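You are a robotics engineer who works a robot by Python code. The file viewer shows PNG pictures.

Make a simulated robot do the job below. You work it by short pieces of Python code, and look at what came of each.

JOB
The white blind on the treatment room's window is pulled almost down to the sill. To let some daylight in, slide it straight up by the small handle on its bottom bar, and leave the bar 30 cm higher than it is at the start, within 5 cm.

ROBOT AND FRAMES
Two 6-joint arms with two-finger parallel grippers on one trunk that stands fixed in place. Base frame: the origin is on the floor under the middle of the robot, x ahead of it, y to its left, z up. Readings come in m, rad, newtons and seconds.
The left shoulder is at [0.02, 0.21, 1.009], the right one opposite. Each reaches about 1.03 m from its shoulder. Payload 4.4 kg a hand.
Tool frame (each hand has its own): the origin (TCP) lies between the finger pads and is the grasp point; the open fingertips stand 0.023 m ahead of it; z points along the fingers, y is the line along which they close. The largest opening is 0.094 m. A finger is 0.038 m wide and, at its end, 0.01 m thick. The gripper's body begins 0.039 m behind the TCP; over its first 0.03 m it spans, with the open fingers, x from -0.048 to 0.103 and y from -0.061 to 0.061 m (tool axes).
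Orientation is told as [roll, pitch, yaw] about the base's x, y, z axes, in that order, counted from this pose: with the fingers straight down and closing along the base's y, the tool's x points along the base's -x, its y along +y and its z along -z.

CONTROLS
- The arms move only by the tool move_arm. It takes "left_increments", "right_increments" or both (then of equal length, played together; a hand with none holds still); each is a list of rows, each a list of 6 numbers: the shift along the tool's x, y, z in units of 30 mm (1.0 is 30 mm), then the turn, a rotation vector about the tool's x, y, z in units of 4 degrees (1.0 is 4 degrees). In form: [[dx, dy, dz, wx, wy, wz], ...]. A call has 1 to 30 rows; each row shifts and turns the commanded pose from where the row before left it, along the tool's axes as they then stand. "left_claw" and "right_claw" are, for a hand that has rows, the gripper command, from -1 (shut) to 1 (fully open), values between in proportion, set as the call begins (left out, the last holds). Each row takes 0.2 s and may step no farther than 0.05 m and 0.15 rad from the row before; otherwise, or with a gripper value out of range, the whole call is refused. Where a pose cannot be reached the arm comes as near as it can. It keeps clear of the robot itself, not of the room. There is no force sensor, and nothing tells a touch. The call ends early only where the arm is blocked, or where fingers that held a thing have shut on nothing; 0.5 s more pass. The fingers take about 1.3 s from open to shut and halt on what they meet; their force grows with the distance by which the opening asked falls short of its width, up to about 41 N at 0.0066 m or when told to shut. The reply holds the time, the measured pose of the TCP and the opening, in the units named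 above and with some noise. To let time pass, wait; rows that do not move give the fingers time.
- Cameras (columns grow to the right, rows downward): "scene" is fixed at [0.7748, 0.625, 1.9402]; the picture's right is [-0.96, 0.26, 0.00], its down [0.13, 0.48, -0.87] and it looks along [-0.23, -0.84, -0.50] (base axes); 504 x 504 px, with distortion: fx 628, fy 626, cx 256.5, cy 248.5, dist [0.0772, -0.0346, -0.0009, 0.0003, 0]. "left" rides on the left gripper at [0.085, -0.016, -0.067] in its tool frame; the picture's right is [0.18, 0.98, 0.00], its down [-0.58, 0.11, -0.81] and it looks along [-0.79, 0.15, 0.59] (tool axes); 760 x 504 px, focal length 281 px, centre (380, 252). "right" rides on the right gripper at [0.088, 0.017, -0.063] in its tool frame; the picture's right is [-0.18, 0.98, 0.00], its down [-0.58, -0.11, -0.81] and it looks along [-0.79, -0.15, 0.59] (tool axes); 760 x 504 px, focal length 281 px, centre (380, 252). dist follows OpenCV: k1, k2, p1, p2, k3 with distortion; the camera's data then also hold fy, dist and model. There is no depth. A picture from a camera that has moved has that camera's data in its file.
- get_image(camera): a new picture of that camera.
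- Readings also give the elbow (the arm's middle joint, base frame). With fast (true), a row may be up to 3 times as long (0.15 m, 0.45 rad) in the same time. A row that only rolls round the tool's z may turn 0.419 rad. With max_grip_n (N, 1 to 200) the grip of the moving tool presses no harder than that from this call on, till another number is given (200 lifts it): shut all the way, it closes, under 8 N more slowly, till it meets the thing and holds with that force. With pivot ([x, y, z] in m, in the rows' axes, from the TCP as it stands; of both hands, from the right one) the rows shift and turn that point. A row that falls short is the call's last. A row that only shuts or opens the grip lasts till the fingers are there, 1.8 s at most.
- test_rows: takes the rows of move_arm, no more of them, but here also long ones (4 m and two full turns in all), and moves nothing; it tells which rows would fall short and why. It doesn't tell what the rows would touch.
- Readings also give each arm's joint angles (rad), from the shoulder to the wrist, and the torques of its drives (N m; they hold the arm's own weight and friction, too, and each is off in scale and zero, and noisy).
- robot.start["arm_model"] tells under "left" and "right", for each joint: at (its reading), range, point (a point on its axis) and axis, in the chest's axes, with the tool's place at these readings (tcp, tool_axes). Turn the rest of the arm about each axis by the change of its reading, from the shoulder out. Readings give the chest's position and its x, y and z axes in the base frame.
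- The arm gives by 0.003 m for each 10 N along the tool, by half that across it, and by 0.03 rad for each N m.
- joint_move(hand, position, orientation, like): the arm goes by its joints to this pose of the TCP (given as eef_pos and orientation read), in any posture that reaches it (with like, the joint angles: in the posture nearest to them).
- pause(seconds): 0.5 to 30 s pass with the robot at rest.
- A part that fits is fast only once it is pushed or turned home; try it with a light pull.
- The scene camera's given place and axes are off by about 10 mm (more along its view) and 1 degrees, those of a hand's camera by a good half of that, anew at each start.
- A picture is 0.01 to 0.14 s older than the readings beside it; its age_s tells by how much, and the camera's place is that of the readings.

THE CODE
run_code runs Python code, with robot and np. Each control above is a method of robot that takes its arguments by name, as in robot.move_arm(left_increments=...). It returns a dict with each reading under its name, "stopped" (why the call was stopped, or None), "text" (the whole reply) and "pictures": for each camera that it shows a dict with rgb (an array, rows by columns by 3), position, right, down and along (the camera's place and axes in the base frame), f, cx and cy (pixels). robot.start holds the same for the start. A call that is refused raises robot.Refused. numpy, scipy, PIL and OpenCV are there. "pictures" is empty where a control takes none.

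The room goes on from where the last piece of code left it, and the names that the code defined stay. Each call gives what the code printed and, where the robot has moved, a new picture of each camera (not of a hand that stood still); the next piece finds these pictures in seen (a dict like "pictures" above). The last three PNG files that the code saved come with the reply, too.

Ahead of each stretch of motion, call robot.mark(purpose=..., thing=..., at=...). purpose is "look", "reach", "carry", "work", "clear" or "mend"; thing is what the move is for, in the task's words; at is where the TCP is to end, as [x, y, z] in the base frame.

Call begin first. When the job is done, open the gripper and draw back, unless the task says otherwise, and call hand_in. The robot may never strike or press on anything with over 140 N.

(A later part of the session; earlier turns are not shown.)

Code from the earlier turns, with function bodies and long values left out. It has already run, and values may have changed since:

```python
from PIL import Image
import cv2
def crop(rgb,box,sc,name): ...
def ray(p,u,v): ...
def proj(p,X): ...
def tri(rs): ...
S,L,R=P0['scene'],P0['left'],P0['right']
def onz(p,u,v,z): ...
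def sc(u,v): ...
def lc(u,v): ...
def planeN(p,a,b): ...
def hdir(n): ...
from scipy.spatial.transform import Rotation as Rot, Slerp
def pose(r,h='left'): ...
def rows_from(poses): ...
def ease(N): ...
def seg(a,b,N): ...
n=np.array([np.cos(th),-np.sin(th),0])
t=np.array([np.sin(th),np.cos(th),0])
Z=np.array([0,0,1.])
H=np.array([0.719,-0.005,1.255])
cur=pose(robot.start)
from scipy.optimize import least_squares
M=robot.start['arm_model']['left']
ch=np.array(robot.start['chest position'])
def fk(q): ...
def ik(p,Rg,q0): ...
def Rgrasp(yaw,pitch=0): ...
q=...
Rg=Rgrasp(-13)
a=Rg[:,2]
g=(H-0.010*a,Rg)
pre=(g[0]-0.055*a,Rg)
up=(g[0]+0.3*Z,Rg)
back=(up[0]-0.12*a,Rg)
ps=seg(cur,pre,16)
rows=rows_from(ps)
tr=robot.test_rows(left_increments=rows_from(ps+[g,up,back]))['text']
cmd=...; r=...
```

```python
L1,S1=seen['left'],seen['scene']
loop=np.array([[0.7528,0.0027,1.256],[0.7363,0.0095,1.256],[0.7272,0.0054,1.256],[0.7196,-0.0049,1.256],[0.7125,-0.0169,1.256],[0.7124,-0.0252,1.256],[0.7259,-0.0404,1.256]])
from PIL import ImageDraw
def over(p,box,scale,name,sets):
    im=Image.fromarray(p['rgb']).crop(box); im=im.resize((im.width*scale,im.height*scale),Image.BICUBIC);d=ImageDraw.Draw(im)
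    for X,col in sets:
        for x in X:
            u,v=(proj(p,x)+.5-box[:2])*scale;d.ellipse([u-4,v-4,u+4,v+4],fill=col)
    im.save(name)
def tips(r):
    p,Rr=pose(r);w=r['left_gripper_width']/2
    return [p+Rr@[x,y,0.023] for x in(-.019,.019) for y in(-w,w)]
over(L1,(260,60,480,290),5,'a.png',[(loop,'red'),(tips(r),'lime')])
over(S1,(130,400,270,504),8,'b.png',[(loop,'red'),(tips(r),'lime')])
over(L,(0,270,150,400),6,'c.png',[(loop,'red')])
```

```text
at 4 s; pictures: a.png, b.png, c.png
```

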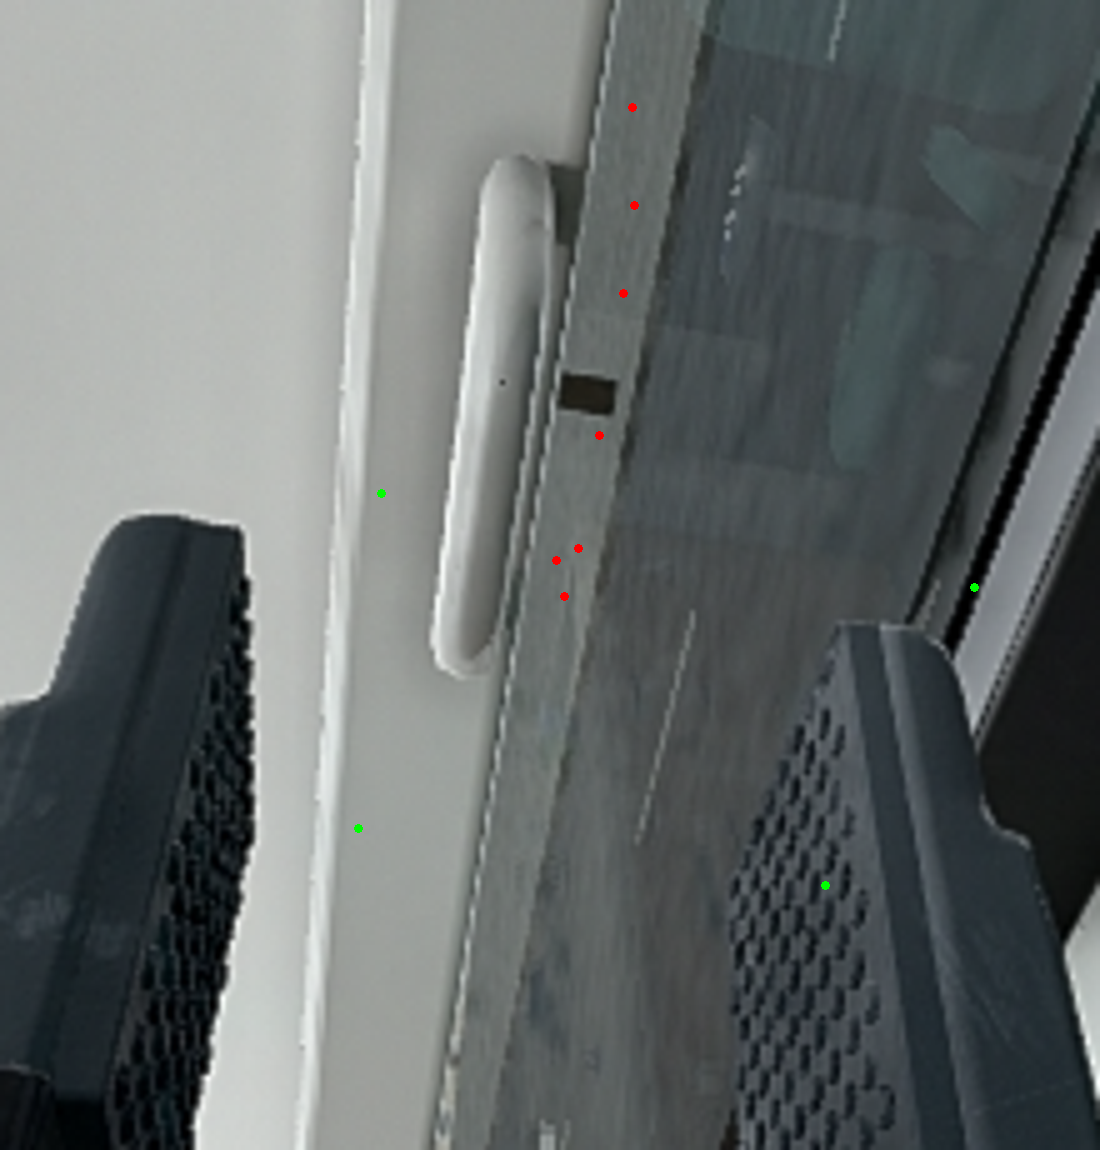

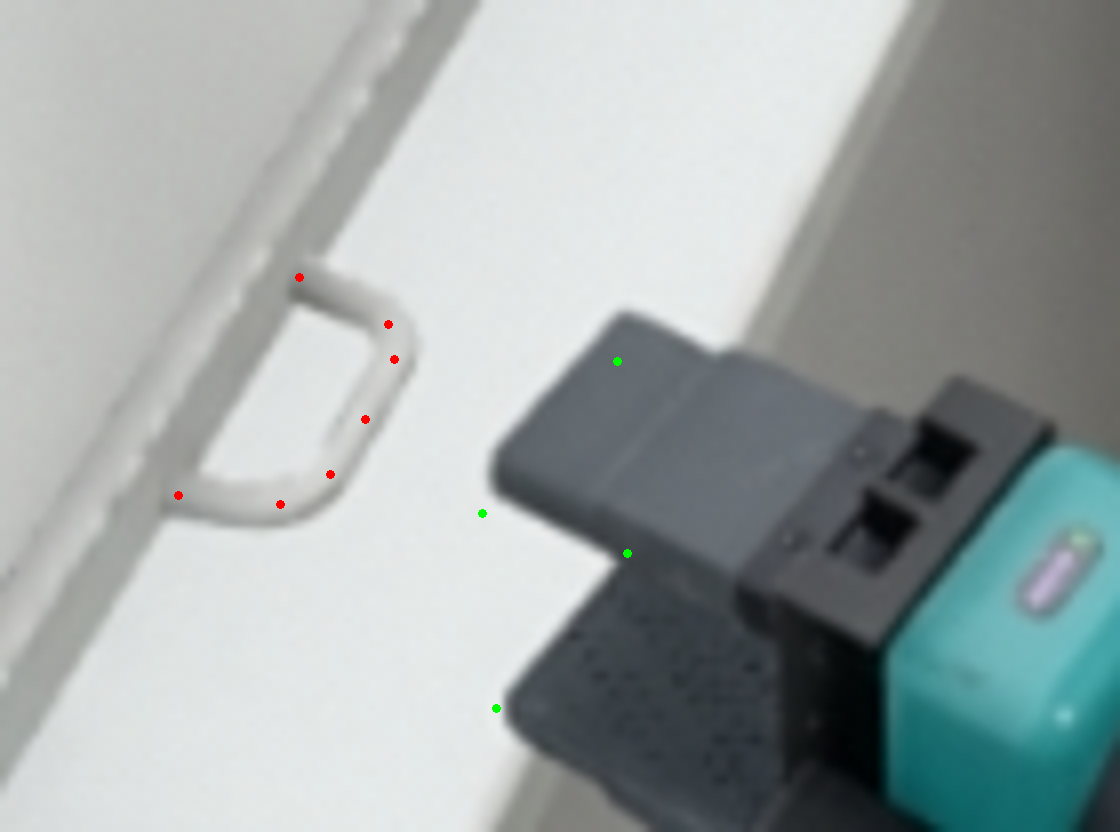

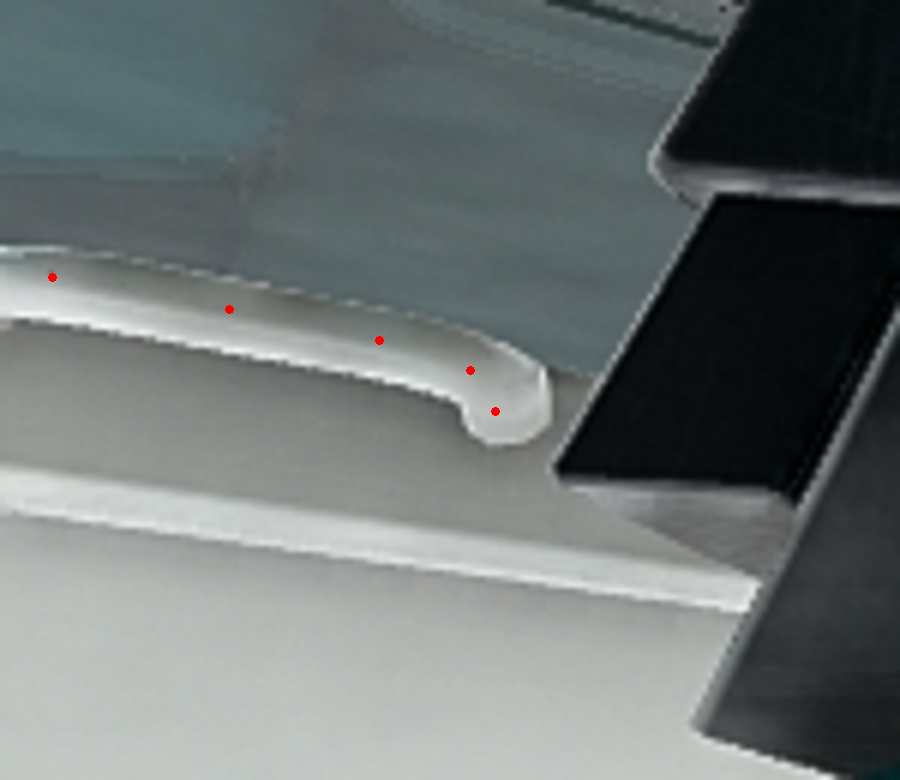

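```python
def corr(p,x):
    q=dict(p);B=np.column_stack([p['right'],p['down'],p['along']])
    q['position']=p['position']+B@x[:3];B2=B@Rot.from_rotvec(x[3:]).as_matrix()
    q['right'],q['down'],q['along']=B2.T;return q
def T(r,v,h='left'):
    p,Rr=pose(r,h);return p+Rr@np.array(v)
r1=r;w1=r['left_gripper_width']/2;w0=.047;s=robot.start
c1=lambda u,v:np.array([260+u/5-.5,60+v/5-.5]);c2=lambda u,v:np.array([130+u/8-.5,400+v/8-.5])
obsL=[(L1,T(r1,[.019,-w1,.023]),c1(242,527)),(L1,T(r1,[-.019,-w1,.023]),c1(254,835)),(L1,T(r1,[.019,w1,.023]),c1(840,624)),(L1,T(r1,[-.019,w1,.023]),c1(730,885)),
 (L,T(s,[.019,-w0,.023]),(243,155.5)),(L,T(s,[-.019,-w0,.023]),(259.5,219.5)),(L,T(s,[.019,w0,.023]),(481,192.5)),(L,T(s,[-.019,w0,.023]),(448,243.5))]
obsS=[(T(r1,[-.019,-w1,.023]),c2(488,487)),(T(r1,[.019,-w1-.01,.023]),c2(622,303)),(T(r1,[-.019,w1,.023]),c2(503,692)),
 (T(s,[-.019,w0+.01,.023],'right'),(937/3-.5,1080/3-.5)),(T(s,[.019,w0+.01,.023],'right'),(1000/3-.5,1073/3-.5))]
lp=[sc(*x) for x in[(335,495),(440,505),(470,495),(490,475),(525,420),(555,360),(556,340),(545,320),(520,303),(458,278)]]
def model(x): return np.array([onz(corr(S,x[6:12]),*u,x[12]) for u in lp])
def res(x):
    e=[x[:3]/.005,x[3:6]/.009,x[6:9]/[.008,.008,.015],x[9:12]/.015]
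    for p,X,u in obsL:e.append((proj(corr(p,x[:6]),X)-u)/1.5)
    for X,u in obsS:e.append((proj(corr(S,x[6:12]),X)-u)/1.)
    lo=model(x);A=corr(L1,x[:6]);U=np.array([proj(A,X) for X in lo])
    e.append((proj(corr(L,x[:6]),lo[0])-(84,337.5))/2.5)
    e.append((U[np.argmin(U[:,1])]-c1(517,192))/1.5);e.append((U[np.argmax(U[:,1])]-c1(463,640))/2)
    return np.concatenate(e)
f=least_squares(res,np.r_[np.zeros(12),1.256],x_scale=.01);X=f.x;print(X,f.fun.round(1))
lo=model(X);print(lo);p1,R1=pose(r1);print((lo-p1)@R1);print('n,t',np.c_[(lo-H)@n,(lo-H)@t])
over(corr(L1,X[:6]),(260,60,480,290),4,'a.png',[(lo,'red'),(tips(r),'lime')])
over(corr(S1,X[6:12]),(130,400,270,504),6,'b.png',[(lo,'red'),(tips(r),'lime')])
over(corr(L,X[:6]),(0,270,150,400),5,'c.png',[(lo,'red')])
```

```text
[ 0.0101 -0.0028 -0.0034 -0.0122 -0.0053 -0.0065  0.0005  0.0027  0.0005
  0.0006 -0.0037 -0.0051  1.2585] [ 2.  -0.6 -0.7 -1.4 -0.6 -0.7  0.1  0.3  0.   0.  -0.2 -0.3  3.4 -0.3
  2.2  0.8  1.5 -1.1  0.2  1.8 -1.9 -1.2 -1.4  1.3 -2.2 -1.4 -2.5  0.5
  0.2  1.3  0.2  0.2 -0.   0.2 -0.1  0.5 -0.1 -0.9  0.5  0.4  0.5 -0.4
  0.1  1.3]
[[ 0.755   0.0081  1.2585]
 [ 0.7382  0.015   1.2585]
 [ 0.733   0.0142  1.2585]
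 [ 0.7291  0.0108  1.2585]
 [ 0.7216  0.0005  1.2585]
 [ 0.7146 -0.0115  1.2585]
 [ 0.7138 -0.0159  1.2585]
 [ 0.7149 -0.021   1.2585]
 [ 0.7186 -0.0261  1.2585]
 [ 0.7284 -0.0348  1.2585]]
[[-0.0347 -0.006   0.0788]
 [-0.027  -0.006   0.0623]
 [-0.0227 -0.0059  0.0594]
 [-0.0175 -0.0059  0.0592]
 [-0.005  -0.0059  0.0617]
 [ 0.0083 -0.006   0.0656]
 [ 0.0119 -0.006   0.0683]
 [ 0.0145 -0.006   0.0729]
 [ 0.0153 -0.006   0.0791]
 [ 0.014  -0.006   0.0921]]
n,t [[ 0.0225  0.031 ]
 [ 0.0047  0.0273]
 [ 0.0009  0.0237]
 [-0.0004  0.0188]
 [-0.0009  0.006 ]
 [-0.     -0.0078]
 [ 0.0018 -0.012 ]
 [ 0.0056 -0.0155]
 [ 0.0114 -0.0177]
 [ 0.0244 -0.0194]]
at 4 s; pictures: a.png, b.png, c.png
```

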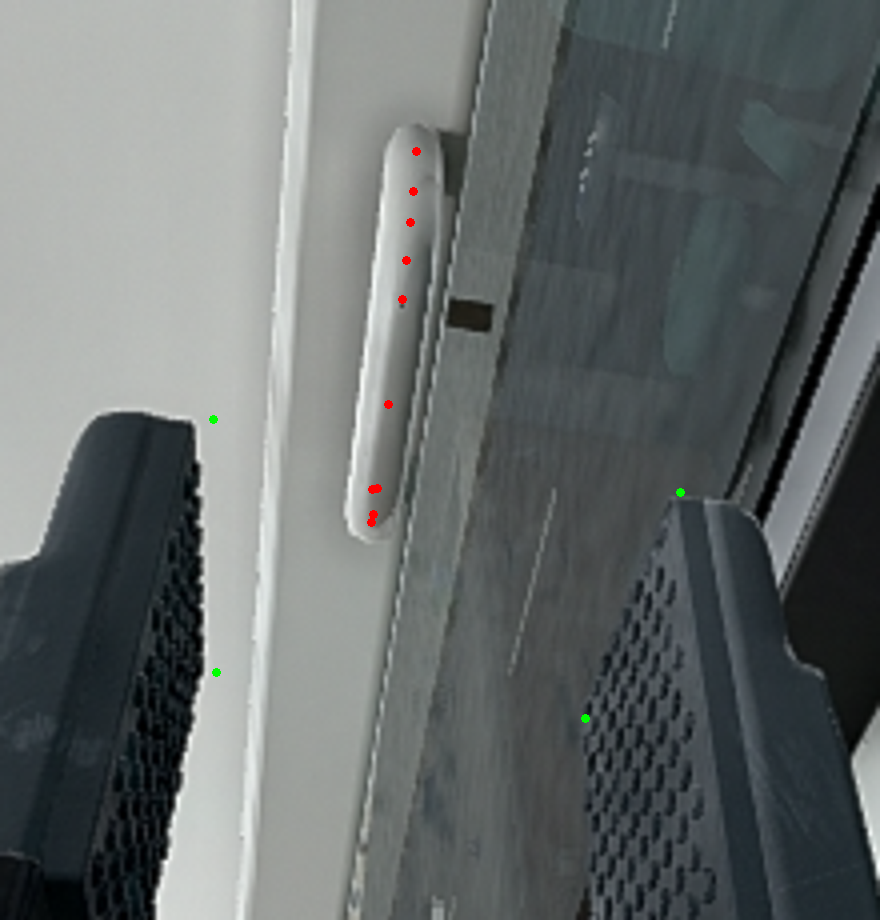

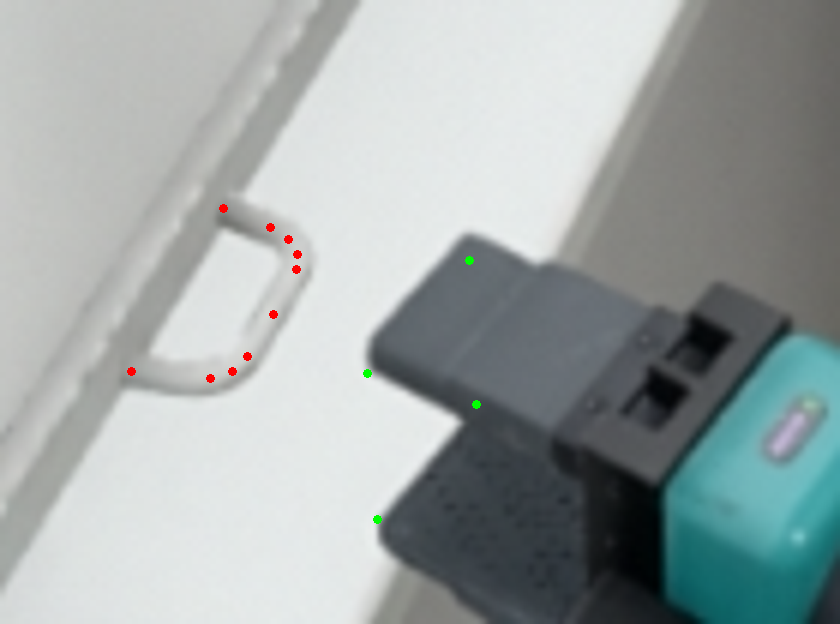

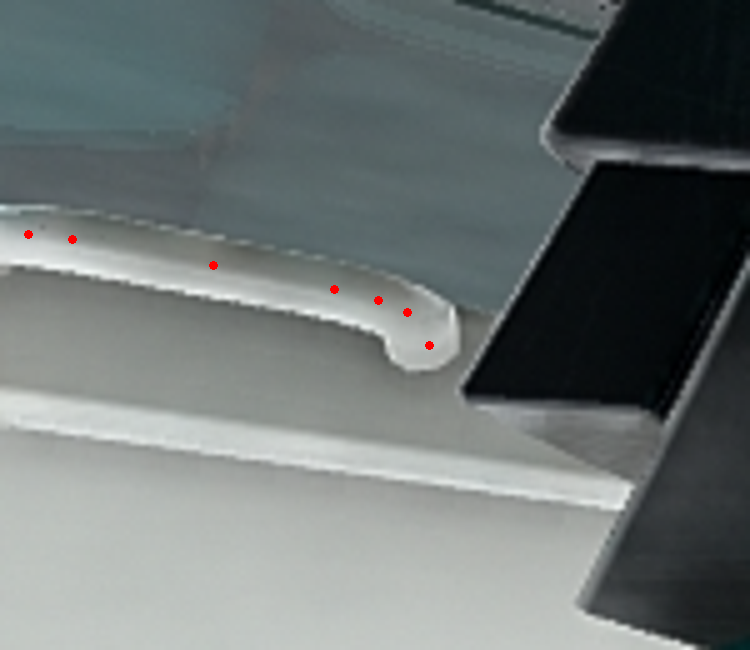

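```python
H2=lo[4].copy()
g=(H2-0.0095*a+0.0005*Z,Rg)
robot.mark(purpose='reach',thing="small handle on the blind's bottom bar",at=[float(x) for x in g[0]])
r=robot.move_arm(left_increments=rows_from(seg(cmd,g,5)));cmd=g;print(r['text'],g[0])
pl=r['pictures'];print(pl.keys())
over(corr(pl['left'],X[:6]),(260,110,480,320),4,'a.png',[(lo,'red'),(tips(r),'lime')])
if 'scene' in pl: over(corr(pl['scene'],X[6:12]),(120,400,260,504),6,'b.png',[(lo,'red'),(tips(r),'lime')])
```

```text
time: 5.0
left_eef_pos: [0.7146, 0.008, 1.2584]
left_orientation: [-1.567, -0.001, 0.747]
left_gripper_width: 0.0468
left_joint angles: [-0.237, 0.52, 0.0, 1.466, 1.763, 0.545, -0.623]
left_joint torques: [-11.39, -18.28, 0.19, -7.76, 1.1, 0.42, -0.02]
left_elbow: [0.2803, 0.2843, 1.3931]
right_eef_pos: [0.4483, -0.2104, 1.2652]
right_orientation: [-0.001, 0.001, 0.002]
right_gripper_width: 0.0941
right_joint angles: [-0.482, 0.077, 0.0, 1.815, -0.312, 1.424, 0.553]
right_joint torques: [-5.06, -10.13, -0.21, -11.31, -1.11, 0.1, -0.05]
right_elbow: [0.0883, -0.3365, 1.458]
left joints allow a turn about the tool's z of: [2.269, -3.665]
chest position: [-0.0006, 0.001, 1.0085]
chest axes: [[1.0, 0.0, 0.0], [0.0, 1.0, 0.0], [0.0, 0.0, 1.0]] [0.7152 0.0074 1.259 ]
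dict_keys([])
Traceback (most recent call last):
  File "code10", line 7, in <module>
    over(corr(pl['left'],X[:6]),(260,110,480,320),4,'a.png',[(lo,'red'),(tips(r),'lime')])
              ~~^^^^^^^^
KeyError: 'left'
at 5 s; pictures: scene, left
```

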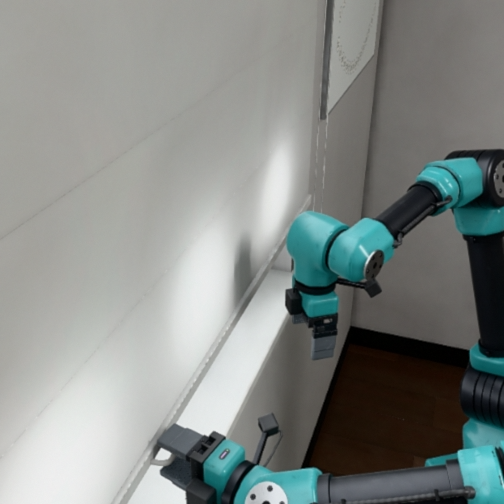

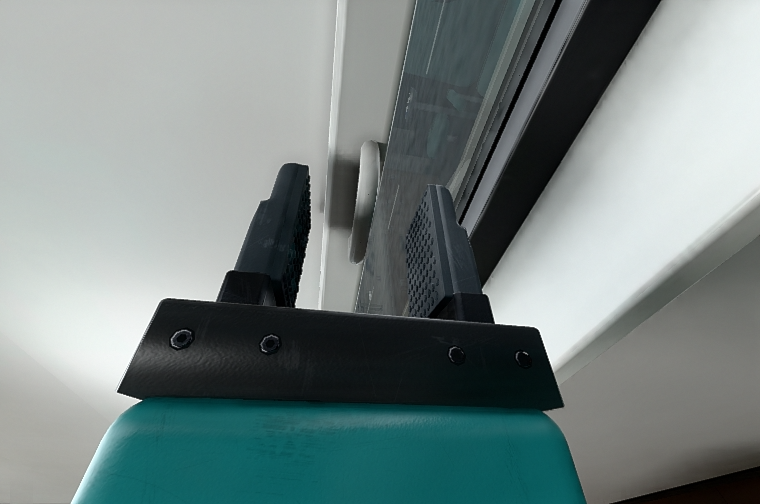

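```python
L2,S2=seen['left'],seen['scene'];r2=r
over(corr(L2,X[:6]),(260,110,480,320),4,'a.png',[(lo,'red'),(tips(r),'lime')])
r=robot.move_arm(left_increments=[[0]*6],left_claw=-1,max_grip_n=30);print(r['text']);r3=r
```

```text
time: 6.8
left_eef_pos: [0.7146, 0.0079, 1.2585]
left_orientation: [-1.567, -0.001, 0.747]
left_gripper_width: 0.0081
left_joint angles: [-0.237, 0.52, 0.0, 1.466, 1.763, 0.545, -0.623]
left_joint torques: [-11.27, -17.85, 0.21, -7.57, 0.98, 0.51, 0.02]
left_elbow: [0.2805, 0.2835, 1.3927]
right_eef_pos: [0.4483, -0.2105, 1.2652]
right_orientation: [-0.001, 0.001, 0.002]
right_gripper_width: 0.0941
right_joint angles: [-0.482, 0.077, 0.0, 1.815, -0.312, 1.424, 0.553]
right_joint torques: [-5.54, -10.12, 0.13, -11.23, -1.16, 0.08, -0.01]
right_elbow: [0.0883, -0.3365, 1.458]
left joints allow a turn about the tool's z of: [2.269, -3.665]
chest position: [-0.0006, 0.001, 1.0085]
chest axes: [[1.0, 0.0, 0.0], [0.0, 1.0, 0.0], [0.0, 0.0, 1.0]]
at 7 s; pictures: scene, left, a.png
```

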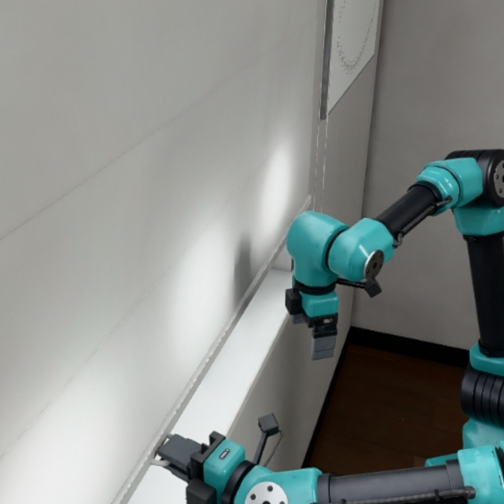

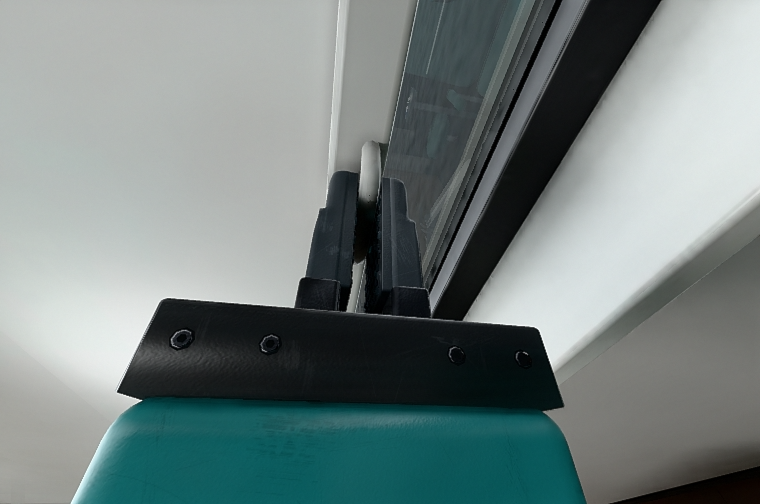

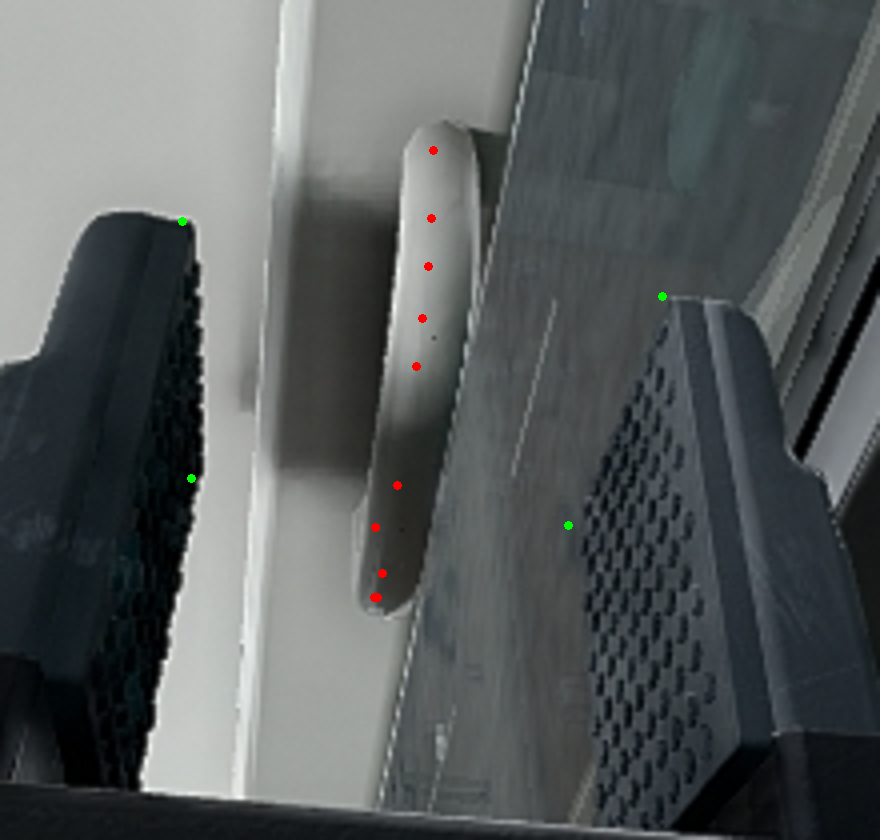

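```python
L3,S3=seen['left'],seen['scene']
up=(cmd[0]+0.302*Z,Rg)
rows=rows_from(seg(cmd,up,24))
tr=robot.test_rows(left_increments=rows)['text'];print(tr)
if 'every row is in reach' in tr:
    robot.mark(purpose='work',thing="white blind, slid up by the handle on its bottom bar",at=[float(x) for x in up[0]])
    r=robot.move_arm(left_increments=rows);cmd=up;print(r['stopped'],r['text']);r4=r
```

```text
every row is in reach
None time: 12.0
left_eef_pos: [0.7156, 0.0072, 1.5599]
left_orientation: [-1.564, 0.003, 0.741]
left_gripper_width: 0.0081
left_joint angles: [-0.518, 0.536, 0.0, 0.749, 0.476, 0.613, 0.857]
left_joint torques: [-9.19, -17.38, 0.05, -8.19, -0.31, -2.03, -0.17]
left_elbow: [0.2593, 0.2128, 1.4131]
right_eef_pos: [0.4483, -0.2105, 1.2652]
right_orientation: [-0.001, 0.001, 0.002]
right_gripper_width: 0.0941
right_joint angles: [-0.482, 0.077, 0.0, 1.815, -0.312, 1.424, 0.553]
right_joint torques: [-5.14, -9.73, -0.27, -11.51, -1.17, 0.09, -0.05]
right_elbow: [0.0883, -0.3365, 1.458]
left joints allow a turn about the tool's z of: [3.84, -2.094]
chest position: [-0.0006, 0.0009, 1.0085]
chest axes: [[1.0, -0.0001, 0.0], [0.0001, 1.0, 0.0001], [0.0, -0.0001, 1.0]]
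at 12 s; pictures: scene, left
```

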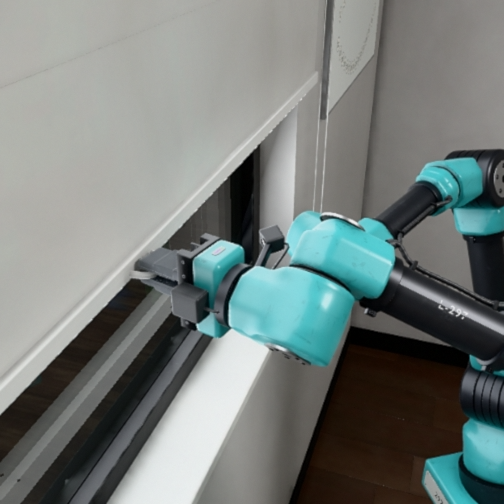

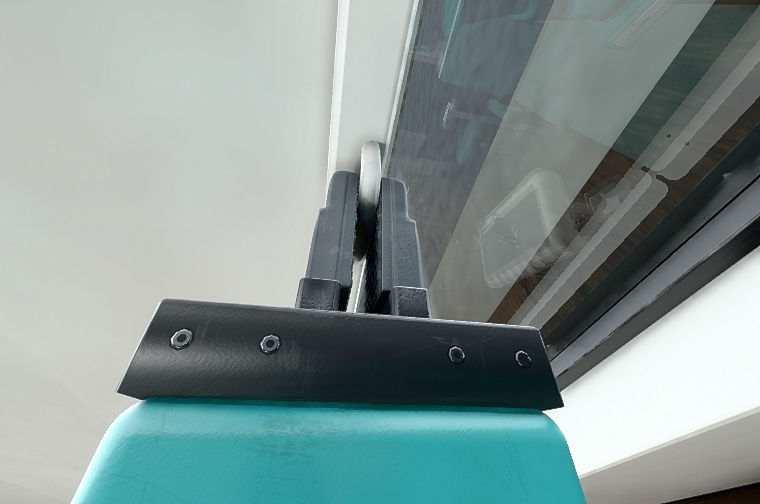

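```python
back=(cmd[0]-0.13*a,Rg)
robot.mark(purpose='clear',thing="small handle on the blind's bottom bar",at=[float(x) for x in back[0]])
r=robot.move_arm(left_increments=[[0]*6],left_claw=-0.1);print(r['stopped'],r['text'])
```

```text
None time: 12.8
left_eef_pos: [0.7154, 0.0083, 1.5592]
left_orientation: [-1.57, -0.003, 0.752]
left_gripper_width: 0.0418
left_joint angles: [-0.518, 0.531, 0.0, 0.761, 0.478, 0.593, 0.848]
left_joint torques: [-10.88, -16.09, 0.25, -6.91, -0.18, -1.21, 0.05]
left_elbow: [0.2551, 0.2145, 1.4117]
right_eef_pos: [0.4484, -0.2104, 1.2652]
right_orientation: [-0.001, 0.001, 0.002]
right_gripper_width: 0.0941
right_joint angles: [-0.482, 0.077, 0.0, 1.815, -0.312, 1.424, 0.553]
right_joint torques: [-5.25, -10.16, -0.41, -11.08, -1.12, 0.11, -0.03]
right_elbow: [0.0883, -0.3365, 1.458]
left joints allow a turn about the tool's z of: [3.84, -2.094]
chest position: [-0.0006, 0.001, 1.0085]
chest axes: [[1.0, 0.0001, 0.0], [-0.0001, 1.0, 0.0], [0.0, 0.0, 1.0]]
at 13 s; pictures: scene, left
```

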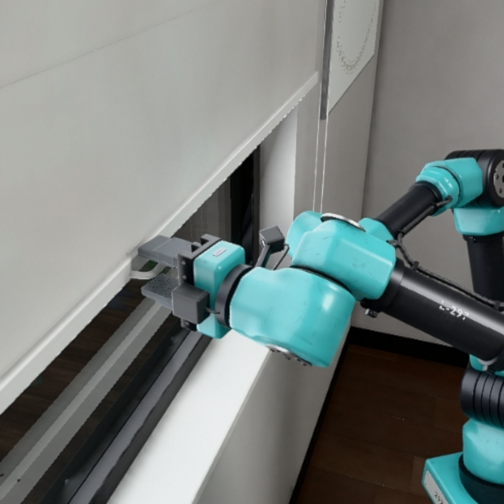

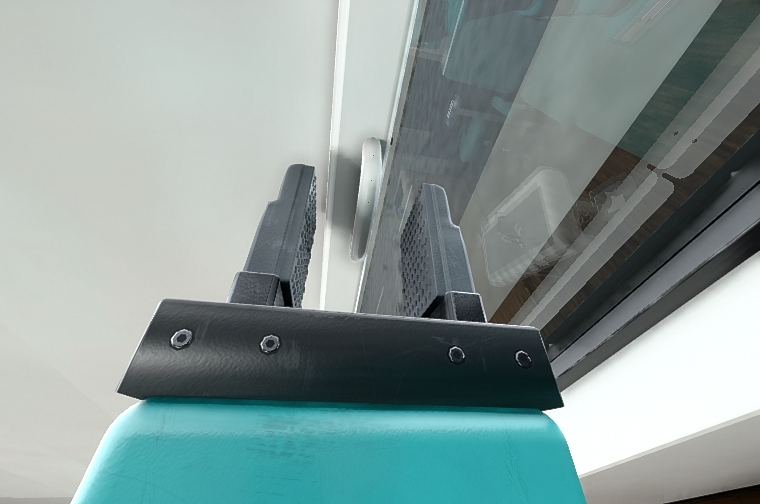

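```python
S5=seen['scene']
r=robot.move_arm(left_increments=rows_from(seg(cmd,back,7)),left_claw=1);cmd=back;print(r['stopped'],r['text'])
```

```text
None time: 14.6
left_eef_pos: [0.6271, 0.1026, 1.5572]
left_orientation: [-1.573, -0.003, 0.751]
left_gripper_width: 0.0934
left_joint angles: [-0.442, 0.236, 0.0, 1.119, 0.642, 0.581, 0.675]
left_joint torques: [-8.02, -10.75, 0.41, -7.26, -0.03, -0.88, 0.03]
left_elbow: [0.1533, 0.2987, 1.4487]
right_eef_pos: [0.4483, -0.2105, 1.2652]
right_orientation: [-0.001, 0.001, 0.002]
right_gripper_width: 0.0941
right_joint angles: [-0.482, 0.077, 0.0, 1.815, -0.312, 1.424, 0.553]
right_joint torques: [-5.52, -9.73, -0.09, -10.71, -1.16, 0.11, -0.05]
right_elbow: [0.0883, -0.3365, 1.458]
left joints allow a turn about the tool's z of: [3.665, -2.269]
chest position: [-0.0006, 0.001, 1.0085]
chest axes: [[1.0, -0.0001, 0.0], [0.0001, 1.0, 0.0], [0.0, 0.0, 1.0]]
at 15 s; pictures: scene, left
```

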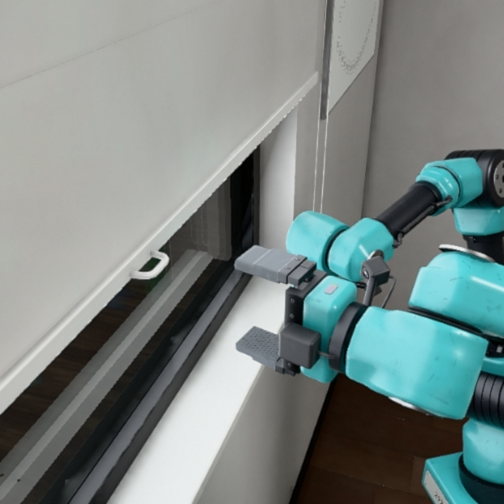

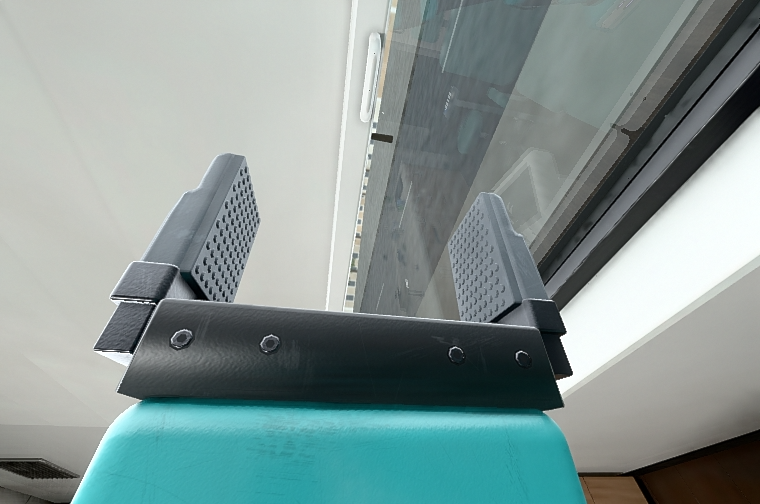

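```python
sets=[(lo+0.30*Z,'red'),(lo+0.25*Z,'blue'),(lo+0.35*Z,'blue')]
over(corr(seen['scene'],X[6:12]),(80,200,220,330),6,'a.png',sets)
over(corr(seen['left'],X[:6]),(280,0,480,160),4,'b.png',sets)
A=cv2.cvtColor(S5['rgb'],cv2.COLOR_RGB2GRAY)[60:190,190:330].astype(np.float32);B=cv2.cvtColor(seen['scene']['rgb'],cv2.COLOR_RGB2GRAY)[60:190,190:330].astype(np.float32)
print('shift since release',cv2.phaseCorrelate(A,B),np.abs(A-B).mean())
```

```text
shift since release ((-0.025938120475771598, 0.4998252595946724), 0.9988658245698905) 1.077967
at 15 s; pictures: a.png, b.png
```

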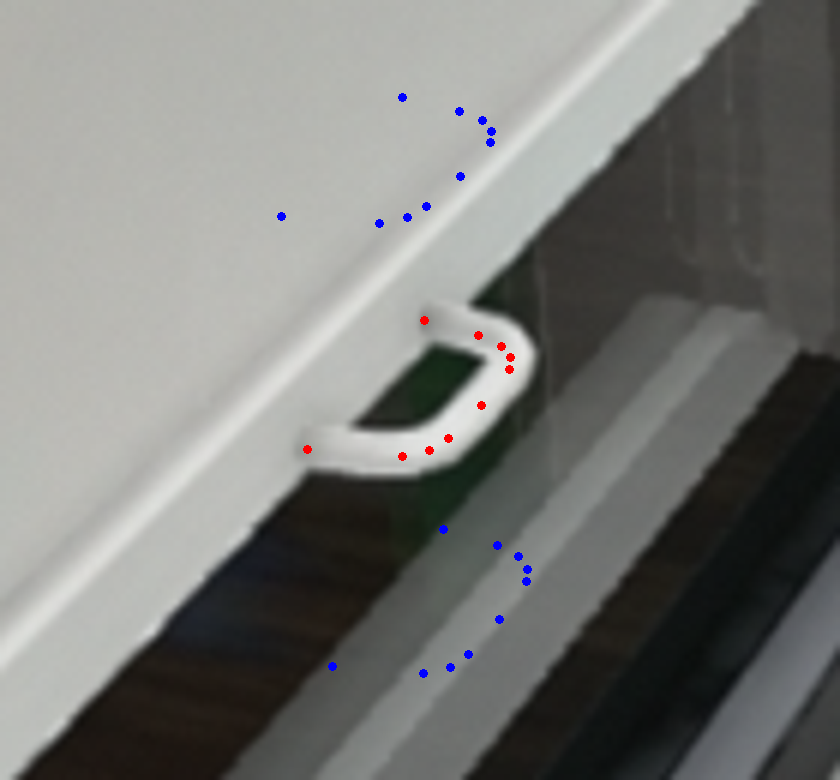

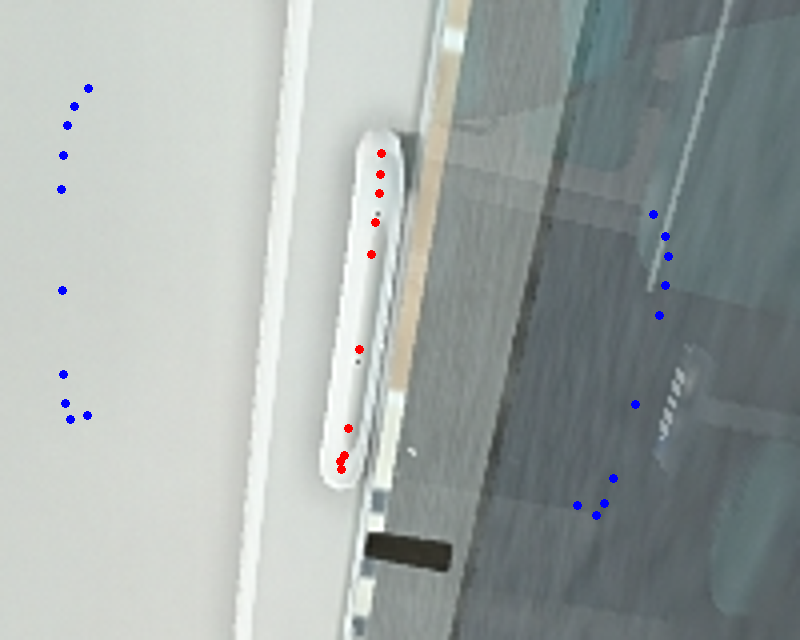

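Request:
hand_in()

```text
Handed in.
```

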